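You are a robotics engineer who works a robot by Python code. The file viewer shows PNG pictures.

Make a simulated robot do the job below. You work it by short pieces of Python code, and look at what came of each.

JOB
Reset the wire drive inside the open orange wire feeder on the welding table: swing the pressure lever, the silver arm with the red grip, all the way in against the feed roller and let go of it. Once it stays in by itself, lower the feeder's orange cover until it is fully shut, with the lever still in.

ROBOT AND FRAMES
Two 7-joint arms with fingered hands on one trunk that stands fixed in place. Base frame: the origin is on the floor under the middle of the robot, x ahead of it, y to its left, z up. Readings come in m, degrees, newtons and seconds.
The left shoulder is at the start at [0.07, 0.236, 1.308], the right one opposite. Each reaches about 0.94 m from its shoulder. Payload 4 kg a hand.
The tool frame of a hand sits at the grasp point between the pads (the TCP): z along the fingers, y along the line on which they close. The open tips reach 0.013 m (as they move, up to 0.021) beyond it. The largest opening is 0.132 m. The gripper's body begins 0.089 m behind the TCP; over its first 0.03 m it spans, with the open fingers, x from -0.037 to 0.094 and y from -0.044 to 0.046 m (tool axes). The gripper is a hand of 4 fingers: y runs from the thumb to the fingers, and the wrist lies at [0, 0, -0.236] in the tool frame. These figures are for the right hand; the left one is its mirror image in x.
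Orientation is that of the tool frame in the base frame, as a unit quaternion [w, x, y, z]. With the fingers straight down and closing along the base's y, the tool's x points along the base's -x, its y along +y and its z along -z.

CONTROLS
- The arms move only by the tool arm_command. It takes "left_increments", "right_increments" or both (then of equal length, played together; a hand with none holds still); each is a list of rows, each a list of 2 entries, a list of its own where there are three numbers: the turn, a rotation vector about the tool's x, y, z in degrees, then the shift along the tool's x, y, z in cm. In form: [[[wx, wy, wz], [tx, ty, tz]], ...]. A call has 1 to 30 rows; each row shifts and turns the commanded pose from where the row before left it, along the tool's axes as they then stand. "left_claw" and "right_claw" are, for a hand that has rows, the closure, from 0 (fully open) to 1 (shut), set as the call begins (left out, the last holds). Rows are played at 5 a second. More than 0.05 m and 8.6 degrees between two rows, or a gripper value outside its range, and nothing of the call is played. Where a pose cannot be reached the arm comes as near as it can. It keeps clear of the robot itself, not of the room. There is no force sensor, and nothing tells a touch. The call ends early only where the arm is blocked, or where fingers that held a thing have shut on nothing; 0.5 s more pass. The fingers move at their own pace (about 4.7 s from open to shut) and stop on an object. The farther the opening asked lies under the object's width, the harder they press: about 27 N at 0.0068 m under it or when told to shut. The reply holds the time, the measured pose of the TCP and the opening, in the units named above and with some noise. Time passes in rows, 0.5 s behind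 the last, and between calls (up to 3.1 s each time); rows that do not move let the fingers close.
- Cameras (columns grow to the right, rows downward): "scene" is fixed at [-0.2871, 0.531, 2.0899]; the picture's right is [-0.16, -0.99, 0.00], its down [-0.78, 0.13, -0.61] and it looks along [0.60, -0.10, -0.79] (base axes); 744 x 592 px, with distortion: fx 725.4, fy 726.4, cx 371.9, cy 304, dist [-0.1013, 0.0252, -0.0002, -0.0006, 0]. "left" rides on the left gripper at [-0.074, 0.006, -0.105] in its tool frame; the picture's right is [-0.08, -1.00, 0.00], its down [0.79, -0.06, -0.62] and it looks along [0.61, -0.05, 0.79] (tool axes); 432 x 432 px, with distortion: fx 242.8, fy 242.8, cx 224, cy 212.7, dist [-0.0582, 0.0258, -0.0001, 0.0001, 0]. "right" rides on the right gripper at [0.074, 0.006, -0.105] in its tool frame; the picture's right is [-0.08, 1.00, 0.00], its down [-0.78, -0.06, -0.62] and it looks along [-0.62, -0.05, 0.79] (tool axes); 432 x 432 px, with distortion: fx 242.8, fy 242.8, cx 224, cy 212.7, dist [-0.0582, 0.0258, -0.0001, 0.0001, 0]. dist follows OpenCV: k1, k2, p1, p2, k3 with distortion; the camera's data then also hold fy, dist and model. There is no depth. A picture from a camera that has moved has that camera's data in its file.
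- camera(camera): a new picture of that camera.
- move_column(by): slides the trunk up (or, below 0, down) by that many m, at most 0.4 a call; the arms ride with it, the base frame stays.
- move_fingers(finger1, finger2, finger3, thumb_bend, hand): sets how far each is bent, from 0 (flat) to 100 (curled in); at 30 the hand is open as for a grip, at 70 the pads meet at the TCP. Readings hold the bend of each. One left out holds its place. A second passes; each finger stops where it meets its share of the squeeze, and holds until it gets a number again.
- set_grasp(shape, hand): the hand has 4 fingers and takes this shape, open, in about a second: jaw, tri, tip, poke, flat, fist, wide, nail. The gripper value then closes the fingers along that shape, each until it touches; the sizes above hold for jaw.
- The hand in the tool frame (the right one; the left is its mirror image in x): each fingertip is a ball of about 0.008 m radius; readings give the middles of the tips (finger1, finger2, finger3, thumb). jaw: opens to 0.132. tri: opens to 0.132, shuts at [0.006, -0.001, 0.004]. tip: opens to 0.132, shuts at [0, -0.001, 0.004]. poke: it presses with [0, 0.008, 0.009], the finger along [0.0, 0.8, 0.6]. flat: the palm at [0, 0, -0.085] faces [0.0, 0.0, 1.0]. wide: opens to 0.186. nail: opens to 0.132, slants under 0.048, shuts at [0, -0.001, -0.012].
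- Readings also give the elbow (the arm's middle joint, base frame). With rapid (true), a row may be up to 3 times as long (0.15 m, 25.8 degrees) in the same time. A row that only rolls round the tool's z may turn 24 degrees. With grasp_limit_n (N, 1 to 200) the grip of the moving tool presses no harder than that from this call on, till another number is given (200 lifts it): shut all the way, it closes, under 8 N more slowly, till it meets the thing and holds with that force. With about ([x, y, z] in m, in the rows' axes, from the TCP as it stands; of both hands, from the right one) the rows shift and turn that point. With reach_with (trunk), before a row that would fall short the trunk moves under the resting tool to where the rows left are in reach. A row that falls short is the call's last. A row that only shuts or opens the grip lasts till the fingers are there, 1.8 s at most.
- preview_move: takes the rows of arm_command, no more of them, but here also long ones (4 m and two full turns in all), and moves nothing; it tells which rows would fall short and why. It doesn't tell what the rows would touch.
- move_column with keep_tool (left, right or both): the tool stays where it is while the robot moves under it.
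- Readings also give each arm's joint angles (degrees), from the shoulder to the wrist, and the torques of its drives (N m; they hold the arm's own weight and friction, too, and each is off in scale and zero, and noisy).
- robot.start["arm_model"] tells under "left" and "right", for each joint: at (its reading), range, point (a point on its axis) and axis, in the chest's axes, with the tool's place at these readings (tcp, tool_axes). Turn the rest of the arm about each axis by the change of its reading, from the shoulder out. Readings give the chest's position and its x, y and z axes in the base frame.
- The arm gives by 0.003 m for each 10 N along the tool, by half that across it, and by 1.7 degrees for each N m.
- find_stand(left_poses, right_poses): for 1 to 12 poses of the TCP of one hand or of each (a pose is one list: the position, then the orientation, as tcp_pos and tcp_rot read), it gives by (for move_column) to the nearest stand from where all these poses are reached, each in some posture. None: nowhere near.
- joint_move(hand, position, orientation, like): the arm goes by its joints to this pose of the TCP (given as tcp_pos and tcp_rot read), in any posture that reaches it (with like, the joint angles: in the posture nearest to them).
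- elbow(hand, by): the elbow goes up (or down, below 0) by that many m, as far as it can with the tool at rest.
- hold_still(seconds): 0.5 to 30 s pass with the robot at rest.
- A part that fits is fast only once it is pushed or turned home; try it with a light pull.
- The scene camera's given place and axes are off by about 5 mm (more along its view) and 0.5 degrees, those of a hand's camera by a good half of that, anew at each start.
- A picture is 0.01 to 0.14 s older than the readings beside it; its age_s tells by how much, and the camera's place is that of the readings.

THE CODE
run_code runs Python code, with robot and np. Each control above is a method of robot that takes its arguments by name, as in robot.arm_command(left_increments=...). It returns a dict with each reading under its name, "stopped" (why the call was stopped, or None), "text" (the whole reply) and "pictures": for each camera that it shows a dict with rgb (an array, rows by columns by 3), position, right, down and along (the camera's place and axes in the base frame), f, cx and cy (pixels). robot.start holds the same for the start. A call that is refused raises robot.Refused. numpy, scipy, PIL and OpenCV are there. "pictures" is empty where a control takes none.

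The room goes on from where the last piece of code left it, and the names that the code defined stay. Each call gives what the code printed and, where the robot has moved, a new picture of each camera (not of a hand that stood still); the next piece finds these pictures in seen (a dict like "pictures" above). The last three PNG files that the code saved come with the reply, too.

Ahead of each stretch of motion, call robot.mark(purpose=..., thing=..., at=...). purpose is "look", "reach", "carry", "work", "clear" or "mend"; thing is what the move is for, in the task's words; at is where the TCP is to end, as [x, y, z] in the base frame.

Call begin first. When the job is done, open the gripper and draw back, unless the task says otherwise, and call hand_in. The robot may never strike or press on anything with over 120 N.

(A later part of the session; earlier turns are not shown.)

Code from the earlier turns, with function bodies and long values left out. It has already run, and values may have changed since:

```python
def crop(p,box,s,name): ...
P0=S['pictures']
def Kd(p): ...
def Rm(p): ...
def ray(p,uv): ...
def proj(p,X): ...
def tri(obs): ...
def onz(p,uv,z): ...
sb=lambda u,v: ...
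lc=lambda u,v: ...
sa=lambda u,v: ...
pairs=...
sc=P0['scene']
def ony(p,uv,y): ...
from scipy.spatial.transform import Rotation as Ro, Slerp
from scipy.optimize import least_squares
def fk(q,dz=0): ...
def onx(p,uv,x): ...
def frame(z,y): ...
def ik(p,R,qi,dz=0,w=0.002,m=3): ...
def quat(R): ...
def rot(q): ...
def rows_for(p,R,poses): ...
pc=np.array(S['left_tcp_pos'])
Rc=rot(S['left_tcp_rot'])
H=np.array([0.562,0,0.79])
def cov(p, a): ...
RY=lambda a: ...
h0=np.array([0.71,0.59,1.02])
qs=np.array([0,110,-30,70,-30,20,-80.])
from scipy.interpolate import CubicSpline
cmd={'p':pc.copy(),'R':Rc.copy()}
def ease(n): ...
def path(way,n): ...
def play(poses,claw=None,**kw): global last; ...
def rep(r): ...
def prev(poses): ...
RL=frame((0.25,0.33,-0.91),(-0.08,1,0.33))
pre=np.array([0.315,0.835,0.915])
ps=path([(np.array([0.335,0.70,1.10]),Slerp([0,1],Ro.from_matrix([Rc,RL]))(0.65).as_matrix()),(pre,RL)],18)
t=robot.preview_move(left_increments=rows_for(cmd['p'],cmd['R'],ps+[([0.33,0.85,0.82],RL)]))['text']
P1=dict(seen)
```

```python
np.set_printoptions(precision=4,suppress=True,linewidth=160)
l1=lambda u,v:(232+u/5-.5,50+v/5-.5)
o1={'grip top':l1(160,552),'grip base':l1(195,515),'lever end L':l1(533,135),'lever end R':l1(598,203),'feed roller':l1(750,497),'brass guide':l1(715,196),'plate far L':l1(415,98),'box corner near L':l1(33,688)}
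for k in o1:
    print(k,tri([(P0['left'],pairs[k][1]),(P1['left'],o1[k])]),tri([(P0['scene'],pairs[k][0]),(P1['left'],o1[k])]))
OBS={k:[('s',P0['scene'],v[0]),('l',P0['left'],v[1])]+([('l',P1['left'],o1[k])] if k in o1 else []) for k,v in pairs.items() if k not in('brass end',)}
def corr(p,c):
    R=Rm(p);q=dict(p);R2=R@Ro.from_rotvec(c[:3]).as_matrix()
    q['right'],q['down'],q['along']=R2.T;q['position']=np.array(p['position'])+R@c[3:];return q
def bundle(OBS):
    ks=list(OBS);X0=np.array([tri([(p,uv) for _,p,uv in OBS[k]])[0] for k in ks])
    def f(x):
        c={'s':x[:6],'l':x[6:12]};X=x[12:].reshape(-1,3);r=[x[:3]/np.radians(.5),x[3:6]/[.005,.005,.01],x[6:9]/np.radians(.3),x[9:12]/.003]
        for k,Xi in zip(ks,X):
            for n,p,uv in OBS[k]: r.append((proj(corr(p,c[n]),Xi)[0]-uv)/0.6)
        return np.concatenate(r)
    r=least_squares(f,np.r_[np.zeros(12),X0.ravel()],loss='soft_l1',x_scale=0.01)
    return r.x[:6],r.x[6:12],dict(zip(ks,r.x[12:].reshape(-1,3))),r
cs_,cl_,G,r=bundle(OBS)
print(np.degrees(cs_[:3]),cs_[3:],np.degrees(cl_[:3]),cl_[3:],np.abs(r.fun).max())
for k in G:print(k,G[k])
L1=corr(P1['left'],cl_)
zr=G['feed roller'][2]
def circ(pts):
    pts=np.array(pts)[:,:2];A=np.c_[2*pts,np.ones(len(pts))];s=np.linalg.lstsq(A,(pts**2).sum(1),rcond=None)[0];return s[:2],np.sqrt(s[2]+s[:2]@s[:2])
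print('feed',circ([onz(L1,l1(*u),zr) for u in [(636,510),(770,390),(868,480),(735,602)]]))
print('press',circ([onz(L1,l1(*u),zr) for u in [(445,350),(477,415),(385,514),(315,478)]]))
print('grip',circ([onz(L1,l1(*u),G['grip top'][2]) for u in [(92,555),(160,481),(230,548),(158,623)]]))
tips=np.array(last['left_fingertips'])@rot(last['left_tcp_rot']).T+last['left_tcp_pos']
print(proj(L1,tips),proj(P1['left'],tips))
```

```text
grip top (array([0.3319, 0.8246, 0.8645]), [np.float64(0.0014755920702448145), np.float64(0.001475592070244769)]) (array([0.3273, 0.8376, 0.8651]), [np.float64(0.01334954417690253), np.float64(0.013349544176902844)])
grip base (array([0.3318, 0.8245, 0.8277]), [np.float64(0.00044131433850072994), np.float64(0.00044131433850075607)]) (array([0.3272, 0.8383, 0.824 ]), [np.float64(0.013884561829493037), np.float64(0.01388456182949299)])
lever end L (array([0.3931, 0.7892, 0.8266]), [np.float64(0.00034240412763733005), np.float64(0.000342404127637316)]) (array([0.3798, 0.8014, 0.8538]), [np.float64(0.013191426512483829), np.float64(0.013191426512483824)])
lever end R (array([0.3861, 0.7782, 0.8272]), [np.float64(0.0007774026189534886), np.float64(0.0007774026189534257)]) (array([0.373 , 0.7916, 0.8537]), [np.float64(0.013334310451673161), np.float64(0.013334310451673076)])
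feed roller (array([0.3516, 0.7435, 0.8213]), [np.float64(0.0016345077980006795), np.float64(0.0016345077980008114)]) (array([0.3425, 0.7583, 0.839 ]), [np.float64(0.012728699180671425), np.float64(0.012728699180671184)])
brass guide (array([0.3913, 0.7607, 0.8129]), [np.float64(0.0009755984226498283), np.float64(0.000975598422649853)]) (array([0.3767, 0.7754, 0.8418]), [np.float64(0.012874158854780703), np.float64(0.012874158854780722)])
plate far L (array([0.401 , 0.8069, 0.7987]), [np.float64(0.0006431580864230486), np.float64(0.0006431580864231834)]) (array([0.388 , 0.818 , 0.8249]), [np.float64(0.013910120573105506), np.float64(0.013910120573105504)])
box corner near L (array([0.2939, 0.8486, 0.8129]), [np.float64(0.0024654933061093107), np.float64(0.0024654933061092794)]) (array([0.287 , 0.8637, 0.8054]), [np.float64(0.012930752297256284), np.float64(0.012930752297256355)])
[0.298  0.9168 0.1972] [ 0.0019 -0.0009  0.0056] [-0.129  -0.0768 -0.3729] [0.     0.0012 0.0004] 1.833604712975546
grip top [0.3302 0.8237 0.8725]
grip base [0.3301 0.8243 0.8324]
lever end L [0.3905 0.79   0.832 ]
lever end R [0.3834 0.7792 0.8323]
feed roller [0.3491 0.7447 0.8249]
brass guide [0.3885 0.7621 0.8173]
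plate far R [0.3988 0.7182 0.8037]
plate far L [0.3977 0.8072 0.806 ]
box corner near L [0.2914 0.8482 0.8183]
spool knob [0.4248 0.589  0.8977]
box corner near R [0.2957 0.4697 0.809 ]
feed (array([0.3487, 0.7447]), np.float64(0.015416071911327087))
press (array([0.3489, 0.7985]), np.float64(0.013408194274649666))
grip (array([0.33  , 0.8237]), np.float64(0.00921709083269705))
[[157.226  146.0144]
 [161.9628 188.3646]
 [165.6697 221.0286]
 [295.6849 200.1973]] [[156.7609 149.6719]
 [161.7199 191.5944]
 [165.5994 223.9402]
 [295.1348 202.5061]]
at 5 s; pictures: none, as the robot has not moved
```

```python
piv=np.array([0.386,0.786,0.0]);g0=np.array([0.331,0.824,0.0])
def gpos(a): return piv+Ro.from_rotvec([0,0,np.radians(a)]).apply(g0-piv)
print(gpos(35),gpos(40))
def tcp_for(g,R,gap=0.0,fy=0.029,zf=0.854):
    # groove between finger 1 and 2 lies 'gap' behind the grip
    groove=np.array([-0.0117,fy,0.005]);yh=R[:,1].copy();yh[2]=0;yh/=np.linalg.norm(yh)
    t=g+yh*(0.0127+gap);t[2]=zf
    return t-R@groove
for z in [(0.18,0.22,-0.96),(0.2,0.27,-0.94),(0.25,0.25,-0.935)]:
    R=frame(z,(-0.08,1,0.25));print(z,tcp_for(g0,R,0.008),tcp_for(gpos(38),R))
    q,e=ik(tcp_for(g0,R,0.008),R,np.array(last['left_joint angles']),m=1);print(q,e)
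    prev([(tcp_for(g0,R,0.008),R),(tcp_for(gpos(38),R),R)])
```

```text
[0.3192 0.7856 0.    ] [0.3194 0.7798 0.    ]
(0.18, 0.22, -0.96) [0.3192 0.8149 0.8505] [0.308  0.765  0.8505]
[ -40.0194  105.3689  -27.7082   70.2869  -13.8054   16.436  -171.    ] 0.0017536517906549176
every row is in reach
left fingertips at the last pose, as now bent (base frame): [[0.328, 0.801, 0.858], [0.306, 0.8, 0.854], [0.283, 0.8, 0.85], [0.311, 0.729, 0.841]]
(0.2, 0.27, -0.94) [0.3192 0.8151 0.8487] [0.3081 0.7652 0.8487]
[ -36.259   105.0599  -31.1214   73.371   -12.8461   10.7967 -171.    ] 0.0013942369964002194
every row is in reach
left fingertips at the last pose, as now bent (base frame): [[0.328, 0.801, 0.859], [0.306, 0.8, 0.854], [0.283, 0.8, 0.849], [0.311, 0.73, 0.837]]
(0.25, 0.25, -0.935) [0.319  0.8152 0.8487] [0.3079 0.7653 0.8487]
[ -32.7531  104.4027  -36.0967   73.3302   -8.0975   11.915  -171.    ] 0.0011373057865765532
every row is in reach
left fingertips at the last pose, as now bent (base frame): [[0.328, 0.801, 0.859], [0.306, 0.8, 0.853], [0.284, 0.8, 0.847], [0.311, 0.729, 0.838]]
at 5 s; pictures: scene
```

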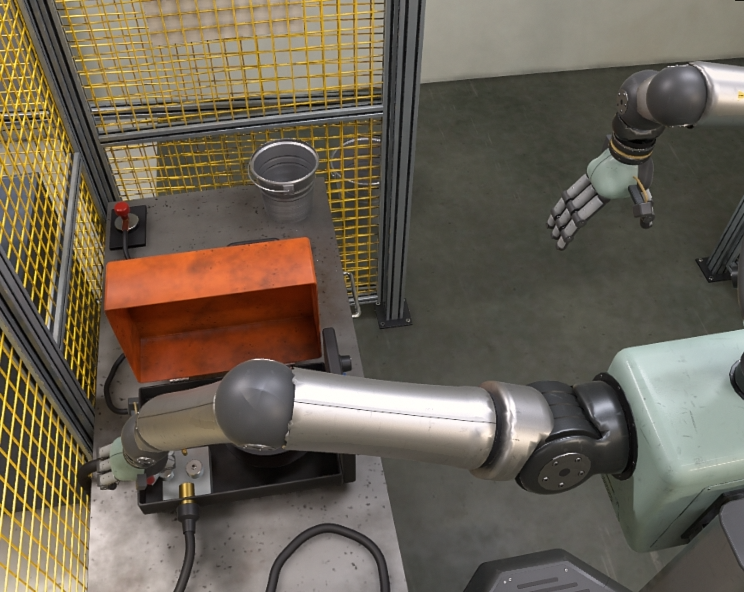

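```python
RL=frame((0.18,0.22,-0.96),(-0.08,1,0.25))
tg=tcp_for(g0,RL,0.011,fy=0.028,zf=0.855);print(tg)
robot.mark(purpose='reach',thing='pressure lever (red grip)',at=tg.tolist())
play(path([(tg,RL)],7),claw=0.7)
```

```text
[0.3189 0.8189 0.8517]
stopped None t 6.6
left_tcp_pos [0.3182, 0.8177, 0.8527]
left_tcp_rot [0.096, -0.029, 0.989, 0.108]
left_gripper_width 0.0394
left_bend [58.0, 58.0, 58.0, 58.0]
left_fingertips [[-0.0229, 0.0268, 0.0047], [0.0001, 0.027, 0.0044], [0.0237, 0.027, 0.0046], [0.0005, -0.0286, 0.0032]]
left_joint angles [-45.6, 110.8, -32.8, 71.9, -2.9, 17.1, -161.7]
left_joint torques [7.6, 16.88, 1.71, -5.62, 0.22, -0.29, -0.15]
left_elbow [0.166, 0.5667, 1.3657]
chest position [0.0036, 0.0035, 1.3072]
err mm [-0.6907 -1.1762  1.0221] deg [-0.0923 -0.3059  0.3262]
tips base [[0.3394, 0.8457, 0.8583], [0.3168, 0.845, 0.8541], [0.2937, 0.8442, 0.8493], [0.3205, 0.7905, 0.8436]]
at 7 s; pictures: scene, left
```

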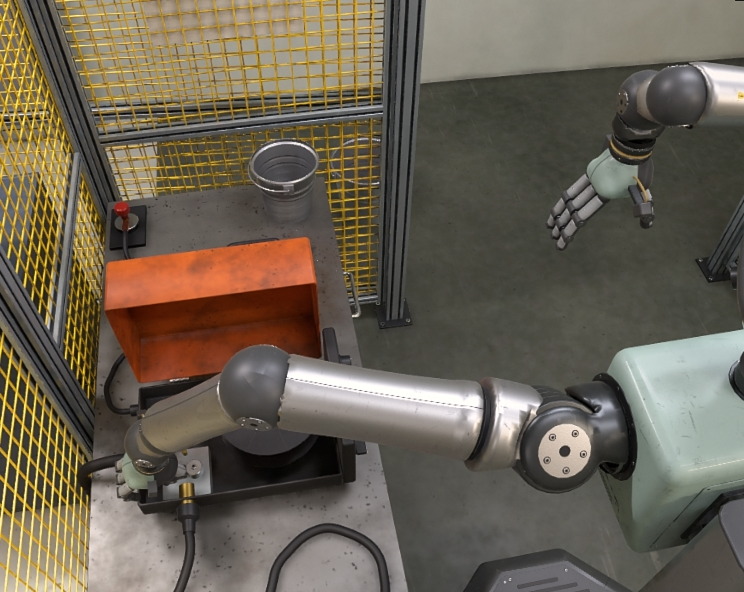

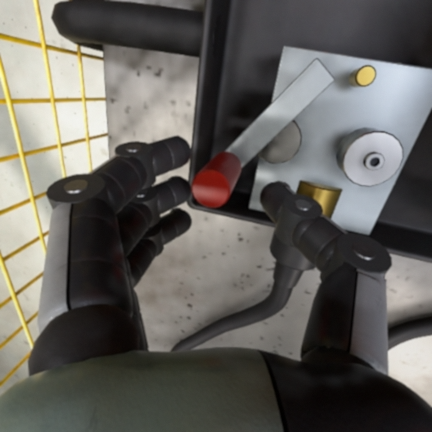

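```python
P2=dict(seen)
crop(P2['left'],(170,30,420,280),4,'a.png')
L2=corr(P2['left'],cl_)
for k in o1: print(k,(proj(L2,G[k])[0]+.5-[170,30])*4)
```

```text
grip top [161.7239 624.3666]
grip base [225.9594 534.4894]
lever end L [593.1693  96.7883]
lever end R [666.1982 180.5192]
feed roller [819.2643 509.7062]
brass guide [789.2485 169.8451]
plate far L [457.4875  47.3883]
box corner near L [ 77.508  697.6045]
at 7 s; pictures: a.png
```

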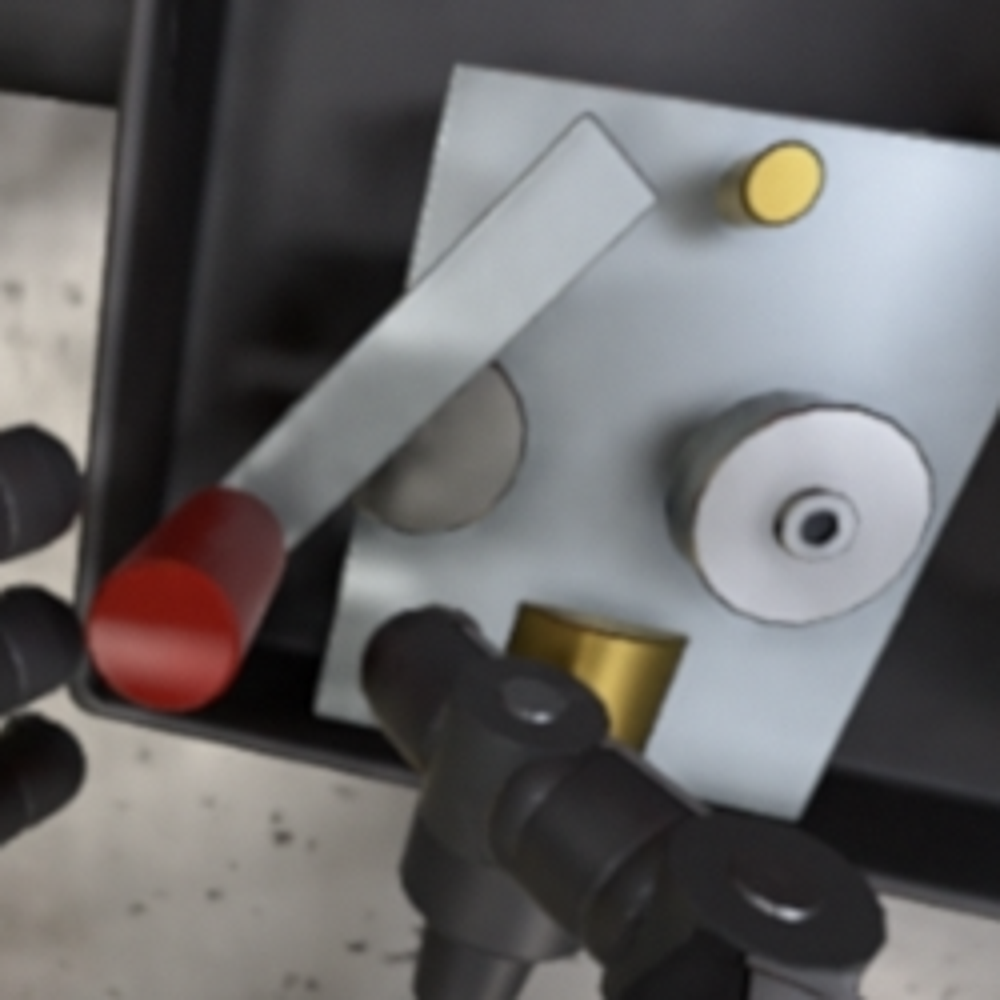

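```python
F=lambda a:tcp_for(gpos(a),RL,0.0,fy=0.027,zf=0.855)
robot.mark(purpose='work',thing='pressure lever (red grip)',at=F(37).tolist())
ps=[((cmd['p']*0.6+F(0)*0.4),RL),(F(0),RL)]+[(F(a),RL) for a in (5,10,15,20,25,29,32.5,35,37)]
play(ps)
```

```text
stopped None t 9.3
left_tcp_pos [0.3072, 0.7675, 0.8533]
left_tcp_rot [0.097, -0.027, 0.989, 0.108]
left_gripper_width 0.0403
left_bend [57.0, 58.0, 58.0, 58.0]
left_fingertips [[-0.0224, 0.0296, 0.005], [0.0, 0.0283, 0.0046], [0.0237, 0.027, 0.0046], [0.0005, -0.0286, 0.0032]]
left_joint angles [-38.3, 115.3, -41.3, 85.6, -0.8, 8.4, -159.2]
left_joint torques [6.68, 16.43, 1.43, -4.52, 0.23, 0.18, -0.1]
left_elbow [0.169, 0.5596, 1.3942]
chest position [0.0036, 0.0036, 1.3072]
err mm [-0.6291 -0.629   1.4121] deg [-0.0679 -0.3944  0.087 ]
tips base [[0.3279, 0.7982, 0.8591], [0.306, 0.7961, 0.8548], [0.2828, 0.7941, 0.8498], [0.3094, 0.7403, 0.8442]]
at 9 s; pictures: scene, left
```

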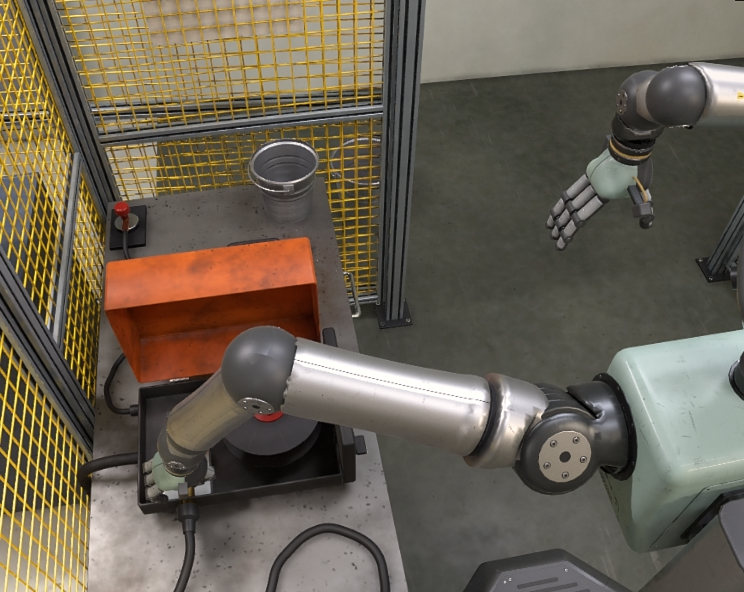

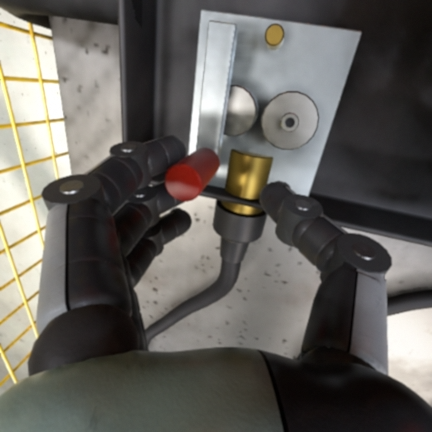

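```python
P3=dict(seen)
crop(P3['left'],(160,0,370,210),5,'a.png')
L3=corr(P3['left'],cl_)
```

```text
at 9 s; pictures: a.png
```

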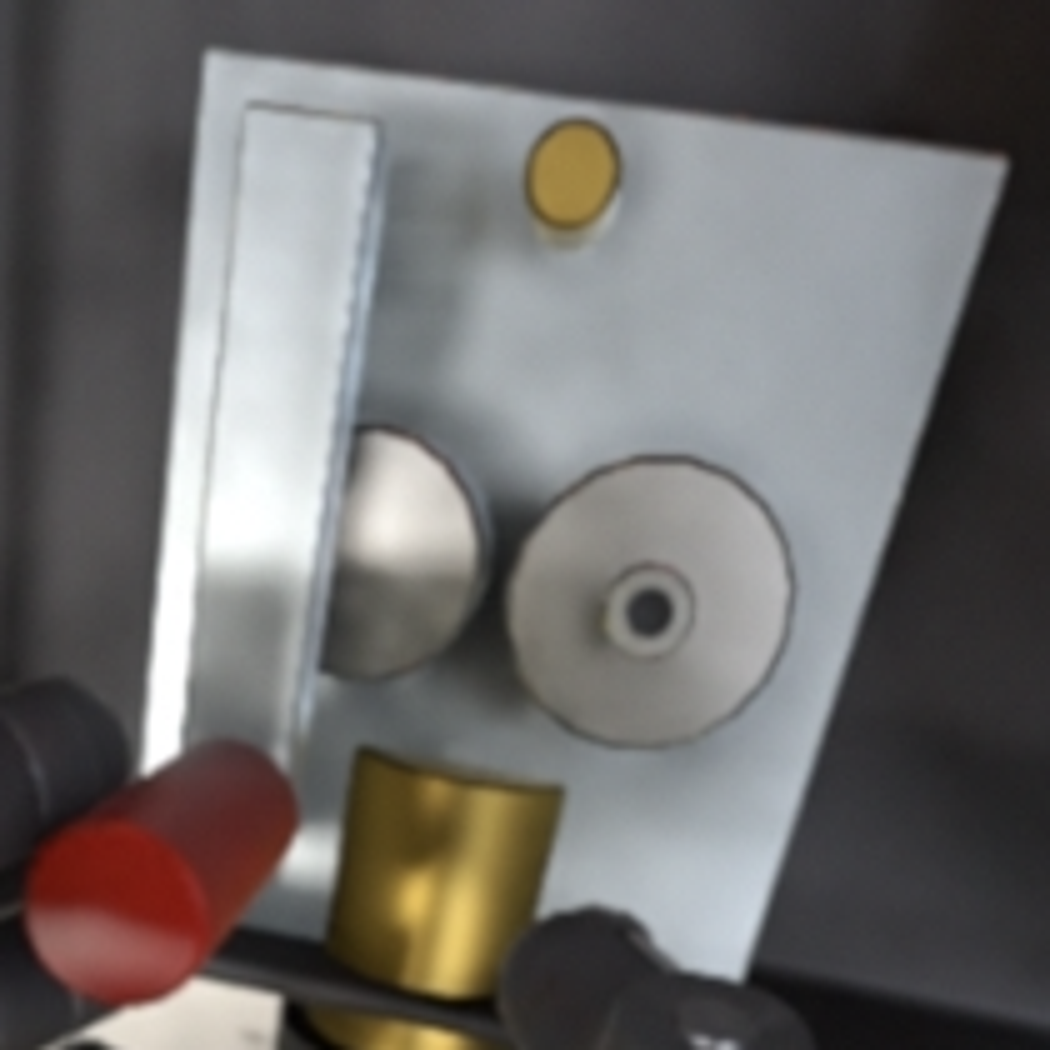

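```python
l3=lambda u,v:(160+u/5-.5,0+v/5-.5)
def ang(a,b): d=b-a;return np.degrees(np.arctan2(d[1],-d[0]))
print('lever L edge',ang(onz(L3,l3(246,102),.832),onz(L3,l3(183,745),.832)))
print('lever R edge',ang(onz(L3,l3(378,118),.832),onz(L3,l3(295,730),.832)))
print('plate L edge',ang(onz(L3,l3(206,48),.805),onz(L3,l3(140,770),.805)))
print('plate R edge',ang(onz(L3,l3(1009,158),.805),onz(L3,l3(745,975),.805)))
a=circ([onz(L3,l3(*u),zr) for u in [(508,605),(665,456),(793,590),(640,748)]]);b=circ([onz(L3,l3(*u),zr) for u in [(370,425),(445,465),(482,550),(440,648),(360,680)]])
print(a,b,np.linalg.norm(a[0]-b[0])-a[1]-b[1])
print(onz(L3,l3(115,912),.872),onz(L3,l3(312,110),.832))
```

```text
lever L edge -0.7529640710098672
lever R edge -0.7747278721189865
plate L edge -0.2975327951643224
plate R edge -0.6157903600828715
(array([0.3476, 0.7429]), np.float64(0.015150160416575235)) (array([0.3472, 0.7751]), np.float64(0.013351976369033024)) 0.003673942989602271
[0.3182 0.7842 0.872 ] [0.3862 0.7854 0.832 ]
at 9 s; pictures: none, as the robot has not moved
```

```python
robot.mark(purpose='work',thing='pressure lever (red grip)',at=F(40.5).tolist())
play([(F(a),RL) for a in (39,40.5)])
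P4=robot.camera(camera='left')['pictures']
crop(P4['left'],(160,0,370,210),5,'a.png')
```

```text
stopped None t 10.2
left_tcp_pos [0.3073, 0.7639, 0.8526]
left_tcp_rot [0.096, -0.028, 0.989, 0.109]
left_gripper_width 0.0402
left_bend [56.0, 57.0, 58.0, 58.0]
left_fingertips [[-0.0231, 0.0318, 0.0064], [0.0001, 0.0294, 0.0045], [0.0237, 0.027, 0.0046], [0.0005, -0.0286, 0.0032]]
left_joint angles [-38.2, 115.5, -41.3, 86.3, -1.0, 7.8, -159.0]
left_joint torques [6.25, 16.03, 2.19, -2.18, 0.53, 0.96, -0.14]
left_elbow [0.1685, 0.5581, 1.3943]
chest position [0.0035, 0.004, 1.3072]
err mm [-0.8217 -0.1565  0.7121] deg [ 0.0318 -0.2905  0.2235]
tips base [[0.3287, 0.7971, 0.8577], [0.3058, 0.7935, 0.8545], [0.2829, 0.7904, 0.8492], [0.3096, 0.7367, 0.8434]]
at 10 s; pictures: scene, a.png
```

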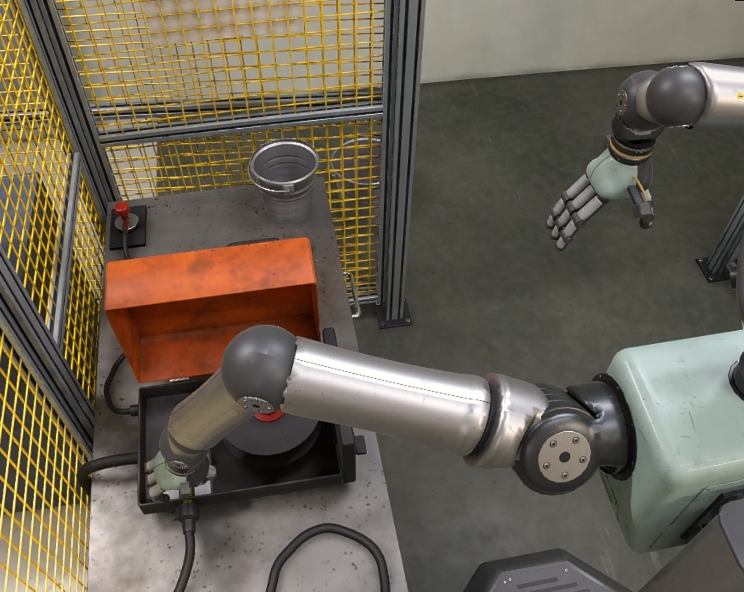

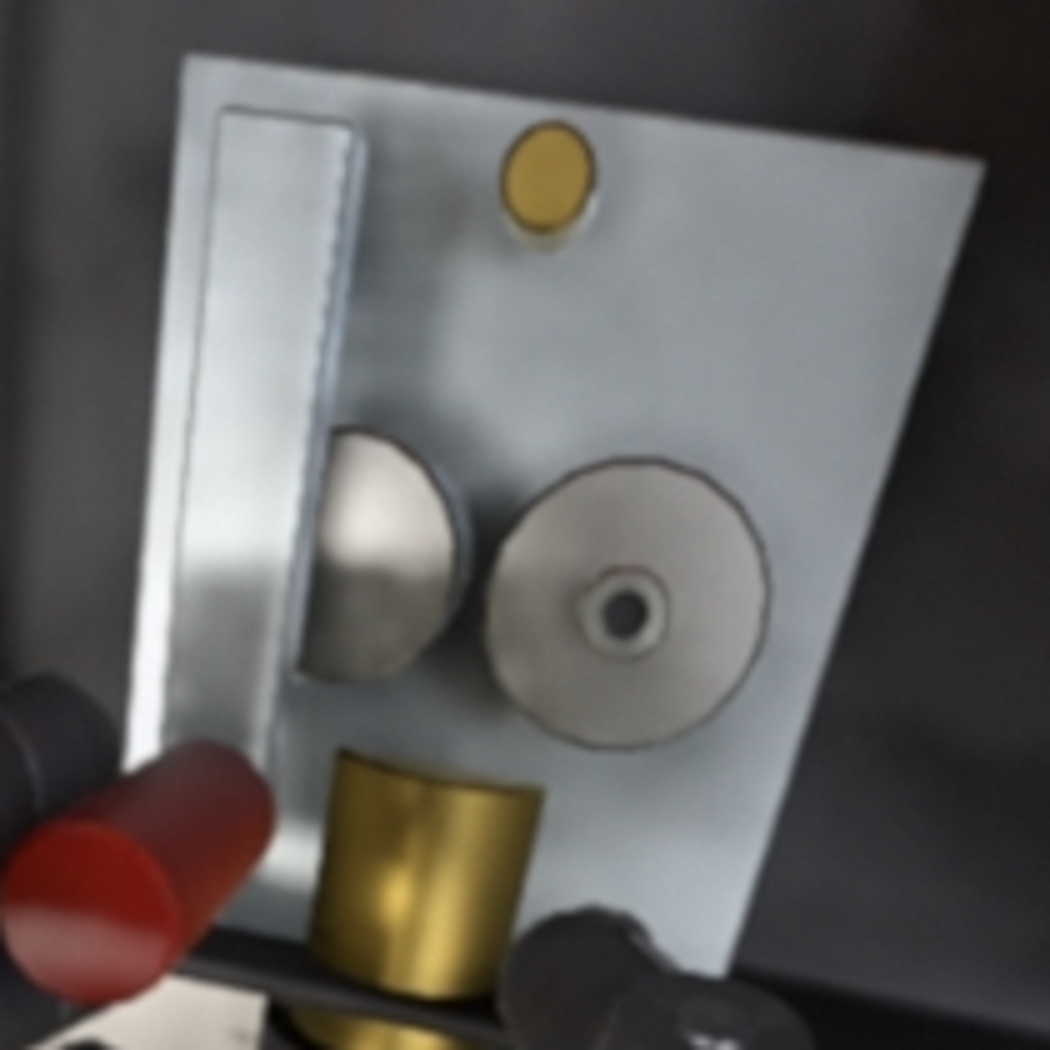

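```python
p=cmd['p'].copy()
off=[(0,.005,0),(0,.012,.002),(0,.017,.010),(0,.018,.026),(0.001,.017,.048),(0.003,.013,.07),(0.006,.009,.086),(0.007,.007,.092)]
robot.mark(purpose='clear',thing='pressure lever (red grip)',at=(p+off[-1]).tolist())
play([(p+o,RL) for o in off])
P5=robot.camera(camera='left')['pictures']
crop(P5['left'],(170,30,330,190),6,'a.png')
```

```text
stopped None t 12.1
left_tcp_pos [0.3153, 0.7702, 0.9446]
left_tcp_rot [0.097, -0.028, 0.989, 0.109]
left_gripper_width 0.0391
left_bend [58.0, 58.0, 58.0, 58.0]
left_fingertips [[-0.0227, 0.0282, 0.0052], [0.0007, 0.0281, 0.0047], [0.0237, 0.027, 0.0046], [0.0005, -0.0286, 0.0032]]
left_joint angles [-27.0, 126.8, -53.0, 91.9, 1.8, 14.5, -155.5]
left_joint torques [6.68, 18.1, 0.99, -6.14, 0.21, -0.13, -0.08]
left_elbow [0.1731, 0.5284, 1.4691]
chest position [0.0036, 0.003, 1.3072]
err mm [ 0.1783 -0.8565  0.7121] deg [ 0.0348 -0.4038  0.211 ]
tips base [[0.3363, 0.7996, 0.95], [0.3133, 0.7986, 0.9459], [0.2909, 0.7967, 0.9412], [0.3176, 0.743, 0.9354]]
at 12 s; pictures: scene, left, a.png
```

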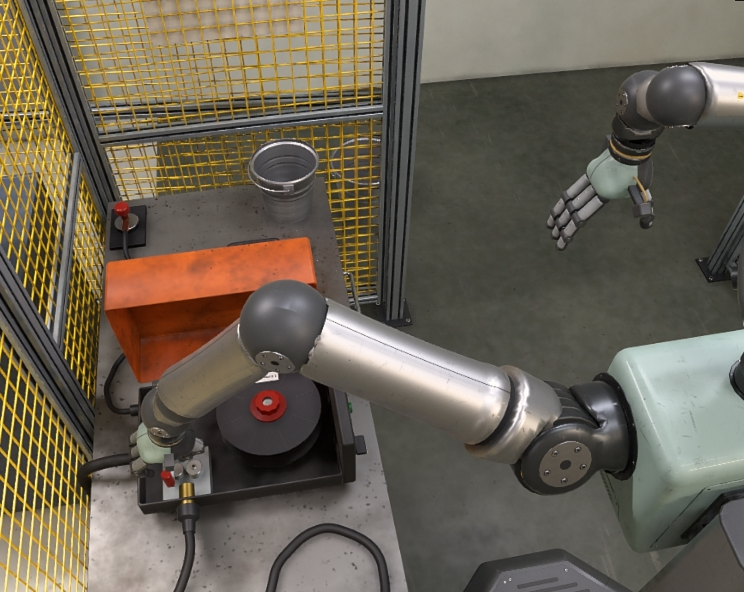

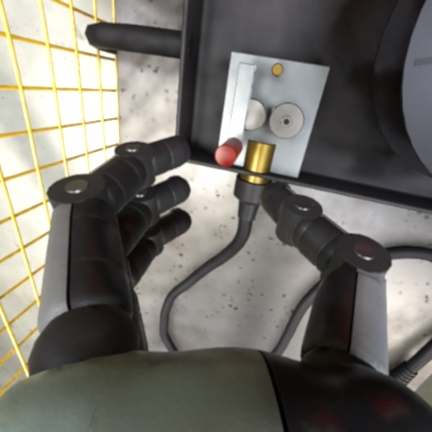

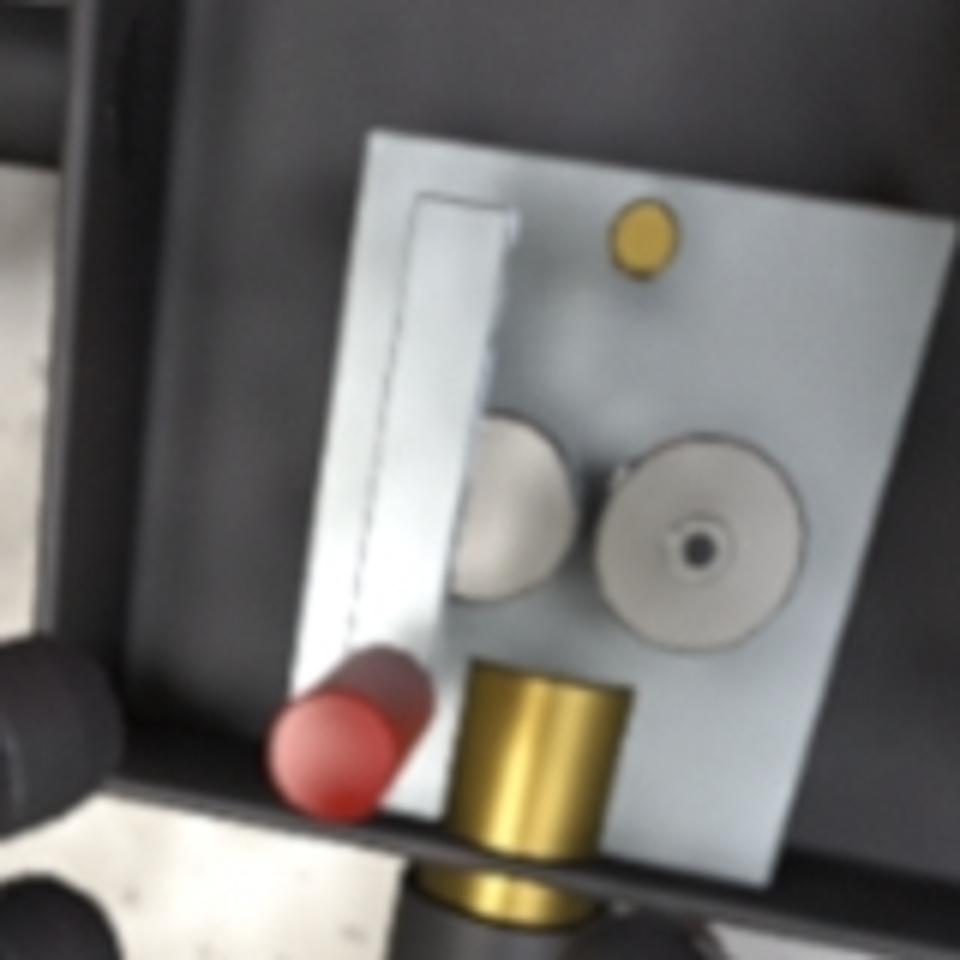

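```python
L5=corr(P5['left'],cl_);l5=lambda u,v:(170+u/6-.5,30+v/6-.5)
print('lever',ang(onz(L5,l5(418,194),.832),onz(L5,l5(347,660),.832)),'plate',ang(onz(L5,l5(369,129),.805),onz(L5,l5(290,700),.805)))
l2=lambda u,v:(170+u/4-.5,30+v/4-.5)
for k,uv in {'grip top':(163,636),'lever end L':(588,113),'lever end R':(658,197),'feed roller':(812,514),'brass guide':(783,184),'plate far L':(456,64),'box corner near L':(78,708)}.items(): OBS[k].append(('l',P2['left'],l2(*uv)))
for k,uv in {'feed roller':(650,600),'brass guide':(574,174),'plate far L':(206,48),'plate far R':(1009,158)}.items(): OBS[k].append(('l',P3['left'],l3(*uv)))
for k,uv in {'feed roller':(700,543),'brass guide':(645,238),'plate far L':(369,129),'plate far R':(958,220)}.items(): OBS[k].append(('l',P5['left'],l5(*uv)))
cs_,cl_,G,r=bundle(OBS)
print(np.degrees(cs_[:3]),cs_[3:],np.degrees(cl_[:3]),cl_[3:],np.abs(r.fun).max())
for k in G:print(k,G[k])
SC=corr(sc,cs_)
s1=lambda u,v:(200+u/5-.5,200+v/5-.5)
for z in (0.81,0.818):
  for k,uv in {'nearL':sb(115,640),'nearR':sa(787,762),'farL':sa(178,503),'hingeL':sa(298,480),'hingeR':sa(630,432),'cover hinge L':sa(180,487),'cover hinge R':s1(606,785)}.items():
    print(k,onz(SC,uv,z))
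co={'hL':sa(178,488),'hR':s1(607,787),'lipL':sa(74,273),'lipR':s1(583,415),'topL':sa(79,127),'topR':s1(545,183)}
def model(x):
    hx,yl,yr,W,D,a,yaw=x;Rz=Ro.from_rotvec([0,0,yaw]).as_matrix();h=np.array([hx,0.66,0.816])
    u=np.array([-np.cos(a),0,np.sin(a)]);n=np.array([np.sin(a),0,np.cos(a)])
    f=lambda y,w,d:h+Rz@(np.array([0,y-.66,0])+w*u+d*n)
    return {'hL':f(yl,0,0),'hR':f(yr,0,0),'lipL':f(yl,W,0),'lipR':f(yr,W,0),'topL':f(yl,W,D),'topR':f(yr,W,D)}
r=least_squares(lambda x:np.concatenate([proj(SC,model(x)[k])[0]-co[k] for k in co]),[.55,.85,.47,.26,.11,1.57,0])
print(r.x,np.degrees(r.x[5:]),r.fun);print(model(r.x))
for x in (0.68,0.70,0.72,0.75): print('handle?',onx(SC,s1(150,222),x),onx(SC,s1(385,196),x))
```

```text
lever -0.4174263623967518 plate -0.38364738599493536
[0.0459 1.1929 0.5054] [ 0.0011 -0.0011 -0.0008] [-0.8893 -0.2369  0.2867] [ 0.0007  0.0044 -0.    ] 4.306240705077471
grip top [0.3249 0.8219 0.8736]
grip base [0.3243 0.8222 0.8327]
lever end L [0.3845 0.7875 0.8314]
lever end R [0.3771 0.7768 0.8318]
feed roller [0.343  0.7419 0.824 ]
brass guide [0.3824 0.7592 0.8166]
plate far R [0.3917 0.7146 0.8053]
plate far L [0.3919 0.8046 0.8033]
box corner near L [0.2852 0.8463 0.8205]
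spool knob [0.4174 0.5857 0.8982]
box corner near R [0.2857 0.4671 0.8124]
nearL [0.2891 0.8483 0.81  ]
nearR [0.2868 0.4668 0.81  ]
farL [0.5458 0.8485 0.81  ]
hingeL [0.5504 0.766  0.81  ]
hingeR [0.5501 0.5355 0.81  ]
cover hinge L [0.5586 0.8472 0.81  ]
cover hinge R [0.556  0.4687 0.81  ]
nearL [0.2855 0.8463 0.818 ]
nearR [0.2832 0.4672 0.818 ]
farL [0.5406 0.8465 0.818 ]
hingeL [0.5452 0.7646 0.818 ]
hingeR [0.5448 0.5355 0.818 ]
cover hinge L [0.5533 0.8452 0.818 ]
cover hinge R [0.5508 0.4691 0.818 ]
[ 0.5526  0.8466  0.4674  0.2565  0.1119  1.5378 -0.0073] [88.1113 -0.417 ] [ 0.2205  0.0101  0.6032 -0.1617 -0.431   0.0035 -0.2389  0.0663  0.2528 -0.0171 -0.296   0.0801]
{'hL': array([0.554 , 0.8466, 0.816 ]), 'hR': array([0.5512, 0.4674, 0.816 ]), 'lipL': array([0.5455, 0.8467, 1.0724]), 'lipR': array([0.5427, 0.4675, 1.0724]), 'topL': array([0.6573, 0.8459, 1.0761]), 'topR': array([0.6546, 0.4667, 1.0761])}
handle? [0.68   0.6171 1.0558] [0.68   0.5266 1.0531]
handle? [0.7    0.6189 1.0344] [0.7    0.5265 1.0317]
handle? [0.72   0.6207 1.0129] [0.72   0.5264 1.0102]
handle? [0.75   0.6234 0.9808] [0.75   0.5263 0.978 ]
at 12 s; pictures: none, as the robot has not moved
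```

```python
pt=dict(P5['left']);pt.update(position=np.array([-0.074,0.006,-0.105]),right=np.array([-0.0772,-0.997,0.0]),down=np.array([0.785,-0.06,-0.617]),along=np.array([0.615,-0.049,0.787]))
print('finger',onx(pt,(131,149),-0.033),onx(pt,(74,187),-0.034),'thumb',onx(pt,(303,207),-0.011),onx(pt,(363,253),-0.012))
print('open finger',onx(pt,(60,151),-0.033),onx(pt,(42,194),-0.034),'thumb',onx(pt,(373,213),-0.011),onx(pt,(379,259),-0.012))
rng=np.random.default_rng(0)
def mik(p,R,dz,n=8):
    out=[]
    for i in range(n):
        qi=np.array([rng.uniform(-50,150),rng.uniform(0,140),rng.uniform(-120,120),rng.uniform(20,80),rng.uniform(-60,60),rng.uniform(-80,80),rng.uniform(-150,100)])
        out.append(ik(p,R,qi,dz,m=1))
    return sorted(out,key=lambda a:a[1])
RB=lambda lean,b:RY(b)@frame((0,np.sin(np.radians(lean)),-np.cos(np.radians(lean))),(-1,0,0))
h0=np.array([0.69,0.572,1.04])
for lean in (15,30):
  for b in (-10,0,10):
    o=mik(h0,RB(lean,b),0,5);print(lean,b,[(x[0].round(0).tolist(),round(float(x[1]),2)) for x in o[:2]])
    print('   ',robot.find_stand(left_poses=[h0.tolist()+quat(RB(lean,b))])['text'])
```

```text
finger [-0.033   0.0392 -0.0157] [-0.034   0.0465 -0.046 ] thumb [-0.011  -0.0352 -0.0166] [-0.012  -0.0505 -0.0448]
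open finger [-0.033   0.064  -0.0213] [-0.034   0.0532 -0.0504] thumb [-0.011  -0.0686 -0.0178] [-0.012  -0.0554 -0.0474]
15 -10 [([100.0, 19.0, 146.0, 26.0, 37.0, 70.0, 9.0], 2.27), ([100.0, 19.0, 146.0, 26.0, 37.0, 70.0, 9.0], 2.27)]
    by: None
15 0 [([87.0, 29.0, -21.0, 3.0, -53.0, -79.0, -154.0], 0.0), ([67.0, 28.0, 3.0, 35.0, -37.0, -100.0, -171.0], 0.0)]
    by: None
15 10 [([109.0, 10.0, 132.0, 54.0, 40.0, 36.0, 10.0], 0.0), ([80.0, 14.0, 31.0, 22.0, 82.0, -52.0, 72.0], 0.0)]
    by: 0.0
30 -10 [([99.0, 9.0, 146.0, 34.0, 1.0, 68.0, -17.0], 0.0), ([98.0, 10.0, 140.0, 31.0, 17.0, 68.0, -3.0], 0.0)]
    by: None
30 0 [([60.0, 28.0, -26.0, 47.0, 37.0, -101.0, 135.0], 0.0), ([83.0, 13.0, 1.0, 3.0, 70.0, -60.0, 98.0], 0.01)]
    by: 0.0
30 10 [([104.0, -4.0, 121.0, 62.0, 34.0, 29.0, 16.0], 0.0), ([113.0, 3.0, 146.0, 66.0, 3.0, 34.0, -8.0], 0.0)]
    by: 0.0
at 12 s; pictures: scene
```

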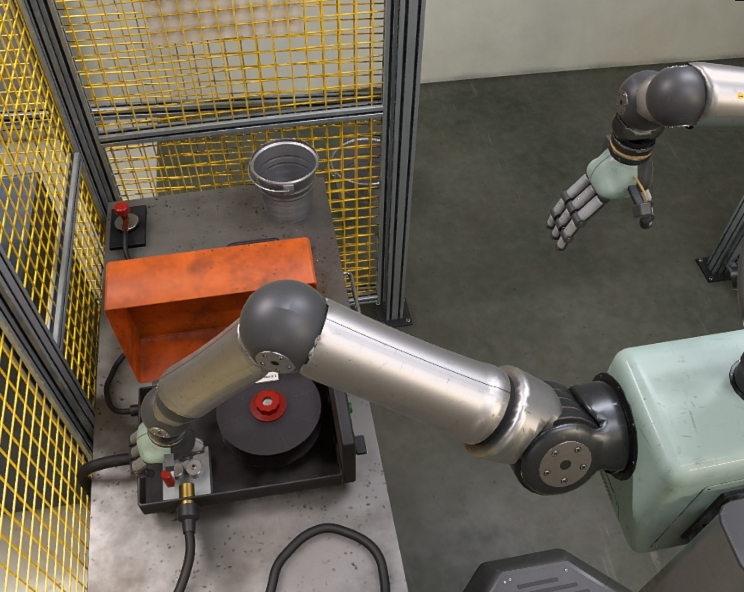

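```python
L0=corr(P0['left'],cl_)
for z in (0.86,0.87,0.88,0.89):
    print(z,circ([onz(SC,sa(*u),z) for u in [(408,580),(570,432),(723,570),(565,706),(450,665),(680,660)]]),circ([onz(L0,(u/4-.5,v/4-.5),z) for u,v in [(420,50),(480,240),(690,387),(880,250),(906,140)]]))
Hh=np.array([0.548,0,0.818]);Wc=0.26;Dc=0.110
def cpose(al,y=0.68,beta=0,lean=12,w=None,d=None):
    a=np.radians(al);u=np.array([-np.cos(a),0,np.sin(a)]);n=np.array([np.sin(a),0,np.cos(a)])
    w=Wc-0.009 if w is None else w; d=Dc/2 if d is None else d
    return Hh+w*u+d*n+[0,y,0], RB(lean,90-al+beta)
mid=(np.array([0.42,0.73,1.10]),Slerp([0,1],Ro.from_matrix([RL,RB(12,4)]))(0.5).as_matrix())
for y in (0.66,0.68):
 for lean,beta in ((0,0),(10,3),(15,3),(20,5)):
    way=path([mid,cpose(88,y,beta,lean,w=Wc+0.06)],14)+[cpose(a,y,beta,lean) for a in np.linspace(88,6,13)]
    print(y,lean,beta,robot.preview_move(left_increments=rows_for(cmd['p'],cmd['R'],way))['text'])
```

```text
0.86 (array([0.4246, 0.5867]), np.float64(0.10086941490140215)) (array([0.4165, 0.5883]), np.float64(0.10332467880012945))
0.87 (array([0.4188, 0.5863]), np.float64(0.1000501332408816)) (array([0.4169, 0.5864]), np.float64(0.10133212266167536))
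0.88 (array([0.4131, 0.5858]), np.float64(0.09923085158035859)) (array([0.4174, 0.5845]), np.float64(0.09933956652321974))
0.89 (array([0.4073, 0.5853]), np.float64(0.0984115699198381)) (array([0.4178, 0.5826]), np.float64(0.09734701038476418))
0.66 0 0 every row is in reach
left fingertips at the last pose, as now bent (base frame): [[0.305, 0.682, 0.872], [0.305, 0.659, 0.872], [0.305, 0.636, 0.873], [0.309, 0.659, 0.928]]
0.66 10 3 left hand would fall short: row 26, 27 (row 26: joint 5 at its end (1 is at the shoulder); short by 0.016 m and 3.0 degrees; another posture of the arm reaches the last pose; with reach_with the robot looks for a place from which the rows are in reach)
left fingertips at the last pose, as now bent (base frame): [[0.303, 0.682, 0.871], [0.307, 0.659, 0.871], [0.311, 0.637, 0.872], [0.308, 0.659, 0.928]]
0.66 15 3 left hand would fall short: row 26, 27 (row 26: joint 5 at its end (1 is at the shoulder); short by 0.017 m and 4.0 degrees; another posture of the arm reaches the last pose; with reach_with the robot looks for a place from which the rows are in reach)
left fingertips at the last pose, as now bent (base frame): [[0.301, 0.682, 0.871], [0.307, 0.66, 0.871], [0.313, 0.637, 0.872], [0.308, 0.659, 0.928]]
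0.66 20 5 left hand would fall short: row 26, 27 (row 26: joint 3, 5 at its end (1 is at the shoulder); short by 0.022 m and 5.0 degrees; another posture of the arm reaches the last pose; with reach_with the robot looks for a place from which the rows are in reach)
left fingertips at the last pose, as now bent (base frame): [[0.301, 0.682, 0.872], [0.309, 0.66, 0.872], [0.316, 0.639, 0.872], [0.308, 0.66, 0.929]]
0.68 0 0 every row is in reach
left fingertips at the last pose, as now bent (base frame): [[0.305, 0.702, 0.871], [0.305, 0.679, 0.871], [0.305, 0.656, 0.872], [0.309, 0.679, 0.928]]
0.68 10 3 left hand would fall short: row 26, 27 (row 26: joint 5 at its end (1 is at the shoulder); short by 0.016 m and 3.0 degrees; another posture of the arm reaches the last pose; with reach_with the robot looks for a place from which the rows are in reach)
left fingertips at the last pose, as now bent (base frame): [[0.303, 0.702, 0.871], [0.307, 0.68, 0.871], [0.311, 0.657, 0.872], [0.308, 0.679, 0.928]]
0.68 15 3 left hand would fall short: row 26, 27 (row 26: joint 5 at its end (1 is at the shoulder); short by 0.016 m and 3.0 degrees; another posture of the arm reaches the last pose; with reach_with the robot looks for a place from which the rows are in reach)
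left fingertips at the last pose, as now bent (base frame): [[0.301, 0.702, 0.871], [0.307, 0.68, 0.871], [0.313, 0.658, 0.871], [0.308, 0.679, 0.928]]
0.68 20 5 left hand would fall short: row 26, 27 (row 26: joint 3, 5 at its end (1 is at the shoulder); short by 0.02 m and 4.0 degrees; another posture of the arm reaches the last pose; with reach_with the robot looks for a place from which the rows are in reach)
left fingertips at the last pose, as now bent (base frame): [[0.301, 0.702, 0.871], [0.308, 0.68, 0.871], [0.316, 0.659, 0.872], [0.307, 0.68, 0.928]]
at 12 s; pictures: scene
```

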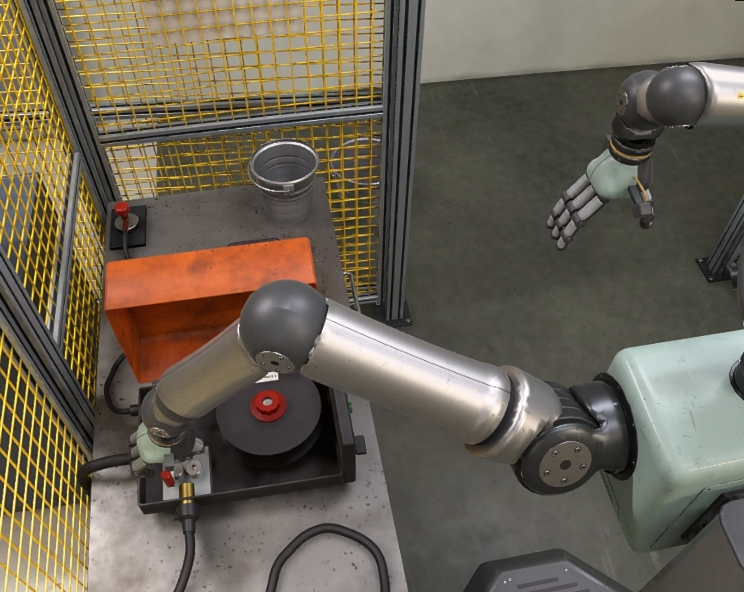

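```python
YC=0.665
preC=cpose(88,YC,0,6,w=Wc+0.05)
mid=(np.array([0.405,0.735,1.115]),Slerp([0,1],Ro.from_matrix([RL,preC[1]]))(0.5).as_matrix())
way=path([mid,preC],17)
def clear(p,R):
    pts=np.array([[0,-0.085,0.013],[0.04,0.082,0.013],[-0.04,0.082,0.013],[-0.094,0,-0.089],[0,0,0.013]])@R.T+p
    dx=np.maximum(np.maximum(0.54-pts[:,0],pts[:,0]-0.66),0);dz=np.maximum(pts[:,2]-1.08,0);return np.hypot(dx,dz).min()
cl=[clear(*w) for w in way];print(np.round(cl,3))
t=robot.preview_move(left_increments=rows_for(cmd['p'],cmd['R'],way+[cpose(a,YC,0,4*(a-6)/82) for a in np.linspace(88,6,13)]))['text'];print(t)
if 'every row is in reach' in t and min(cl)>0.025:
    robot.mark(purpose='reach',thing="feeder's orange cover",at=cpose(88,YC)[0].tolist())
    play(way,claw=0.0)
```

```text
[0.147 0.144 0.138 0.133 0.133 0.139 0.115 0.086 0.059 0.041 0.043 0.045 0.043 0.041 0.039 0.037 0.037]
left hand would fall short: row 29, 30 (row 29: joint 3, 5 at its end (1 is at the shoulder); short by 0.009 m and 2.0 degrees; another posture of the arm reaches the last pose; with reach_with the robot looks for a place from which the rows are in reach)
left fingertips at the last pose, as now bent (base frame): [[0.305, 0.687, 0.871], [0.305, 0.664, 0.871], [0.305, 0.641, 0.872], [0.309, 0.664, 0.928]]
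at 12 s; pictures: scene
```

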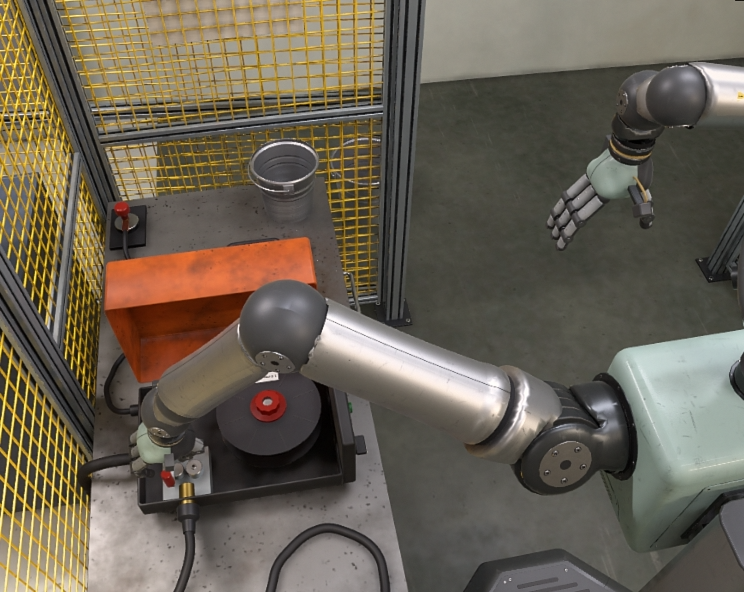

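```python
def test(y,l0,l1_,b1,lp=None):
    pr=cpose(88,y,0,l0 if lp is None else lp,w=Wc+0.05)
    m=(np.array([0.405,0.735,1.115]),Slerp([0,1],Ro.from_matrix([RL,pr[1]]))(0.5).as_matrix())
    w=path([m,pr],17)
    arc=[cpose(a,y,b1*(88-a)/82,l0+(l1_-l0)*(88-a)/82) for a in np.linspace(88,6,13)]
    print(y,l0,l1_,b1,robot.preview_move(left_increments=rows_for(cmd['p'],cmd['R'],w+arc))['text'].split('\n')[0][:150]);return w,arc
for a in [(0.665,0,0,0),(0.665,0,0,-6),(0.665,5,0,-6),(0.665,5,5,-6),(0.665,5,5,-12),(0.665,5,-8,0),(0.665,0,-8,0),(0.665,5,30,0),(0.69,0,0,0),(0.69,5,0,0)]: w,arc=test(*a)
w,arc=test(0.665,0,0,0)
for dz in (0,-0.1,-0.2):
    q=np.array(last['left_joint angles']);print('dz',dz)
    for i,(p,R) in enumerate(w+arc):
        q,e=ik(p,R,q,dz,m=2)
        if i in(16,17,20,23,26,29):print(i,q.round(0),round(e,2),fk(q,dz)[2][3])
```

```text
0.665 0 0 0 every row is in reach
0.665 0 0 -6 left hand would fall short: row 30 (row 30: joint 3, 5 at its end (1 is at the shoulder); short by 0.024 m and 5.0 degrees; another posture of the arm
0.665 5 0 -6 left hand would fall short: row 30 (row 30: joint 3, 5 at its end (1 is at the shoulder); short by 0.024 m and 5.0 degrees; another posture of the arm
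0.665 5 5 -6 left hand would fall short: row 30 (row 30: joint 3, 5 at its end (1 is at the shoulder); short by 0.022 m and 4.0 degrees; another posture of the arm
0.665 5 5 -12 every row is in reach
0.665 5 -8 0 left hand would fall short: row 29, 30 (row 29: joint 3, 5 at its end (1 is at the shoulder); short by 0.014 m and 3.0 degrees; another posture of the
0.665 0 -8 0 every row is in reach
0.665 5 30 0 left hand would fall short: row 29, 30 (row 29: joint 3, 5 at its end (1 is at the shoulder); short by 0.011 m and 3.0 degrees; another posture of the
0.69 0 0 0 every row is in reach
0.69 5 0 0 every row is in reach
0.665 0 0 0 every row is in reach
dz 0
16 [-57. 144.  -8.  42. -32.  70. -66.] 0.0 [0.3207 0.4433 1.4328]
17 [-62. 142.  -3.  43. -30.  65. -65.] 0.0 [0.3244 0.4525 1.4071]
20 [-14. 123. -23.  87. -26.  28. -70.] 0.0 [0.1416 0.5331 1.4748]
23 [ 16. 123. -69. 105.   9.  14. -76.] 0.0 [0.0352 0.5432 1.4679]
26 [  26.  110. -106.   99.   54.   10.  -85.] 0.0 [0.0234 0.5722 1.3851]
29 [  47.   91. -145.   84.   82.    0.  -83.] 6.21 [0.0605 0.5829 1.2818]
dz -0.1
16 [-52. 144. -26.  33.  25.  85. -18.] 0.0 [0.3031 0.4489 1.3554]
17 [-54. 145. -28.  40.  26.  76. -18.] 0.0 [0.3102 0.4471 1.3465]
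20 [-18. 145. -41.  87.   8.  41. -46.] 0.0 [0.1785 0.4514 1.4593]
23 [  3. 139. -65. 107.  23.  20. -62.] 0.0 [0.0691 0.4834 1.453 ]
26 [ 19. 125. -96. 108.  52.  13. -80.] 0.0 [0.0115 0.5385 1.3698]
29 [  56.  103. -145.   90.   82.   11.  -84.] 1.37 [0.0047 0.5776 1.2214]
dz -0.2
16 [-39. 145.  -0.  40. -71.  66. -99.] 7.2 [0.2744 0.4348 1.3082]
17 [-52. 145. -22.  27.  11.  92. -30.] 0.01 [0.3079 0.4442 1.2545]
20 [-39. 145. -65.  46.  82.  46.  13.] 3.17 [0.2475 0.4579 1.3095]
23 [ 18. 144. -58. 105.   6.  32. -62.] 0.0 [0.004  0.4599 1.3664]
26 [ 39. 139. -90. 114.  26.  23. -79.] 0.0 [-0.0833  0.4858  1.2959]
29 [  67.  128. -128.  105.   52.   28.  -91.] 0.0 [-0.1158  0.5244  1.1665]
at 12 s; pictures: scene
```

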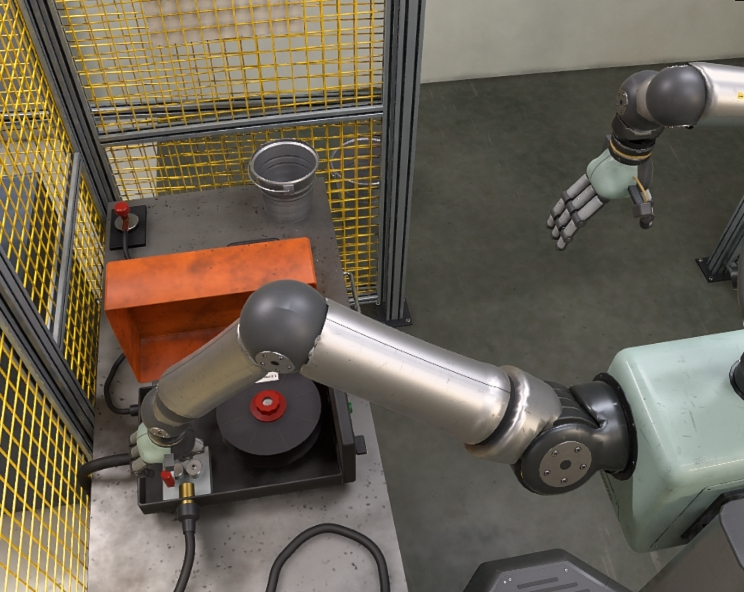

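```python
robot.mark(purpose='reach',thing="feeder's orange cover",at=cpose(88,YC)[0].tolist())
play(way,claw=0.0)
```

```text
stopped None t 15.9
left_tcp_pos [0.5915, 0.6654, 1.1313]
left_tcp_rot [-0.05, 0.707, -0.705, -0.026]
left_gripper_width 0.132
left_bend [30.0, 30.0, 30.0, 29.0]
left_fingertips [[-0.0239, 0.0732, 0.0062], [-0.0007, 0.0744, 0.0053], [0.0233, 0.0742, 0.0052], [0.0005, -0.0765, 0.0047]]
left_joint angles [-52.9, 144.8, -4.0, 48.6, -44.5, 59.2, -73.4]
left_joint torques [18.4, 10.09, 2.16, -7.78, 0.06, -0.09, -0.09]
left_elbow [0.313, 0.4377, 1.4557]
chest position [0.0045, 0.0022, 1.3075]
err mm [-0.6477  0.4     1.5694] deg [0.1608 0.0495 0.0629]
tips base [[0.5184, 0.6898, 1.1252], [0.5173, 0.6666, 1.1236], [0.5176, 0.6427, 1.1211], [0.6681, 0.6655, 1.1292]]
at 16 s; pictures: scene, left
```

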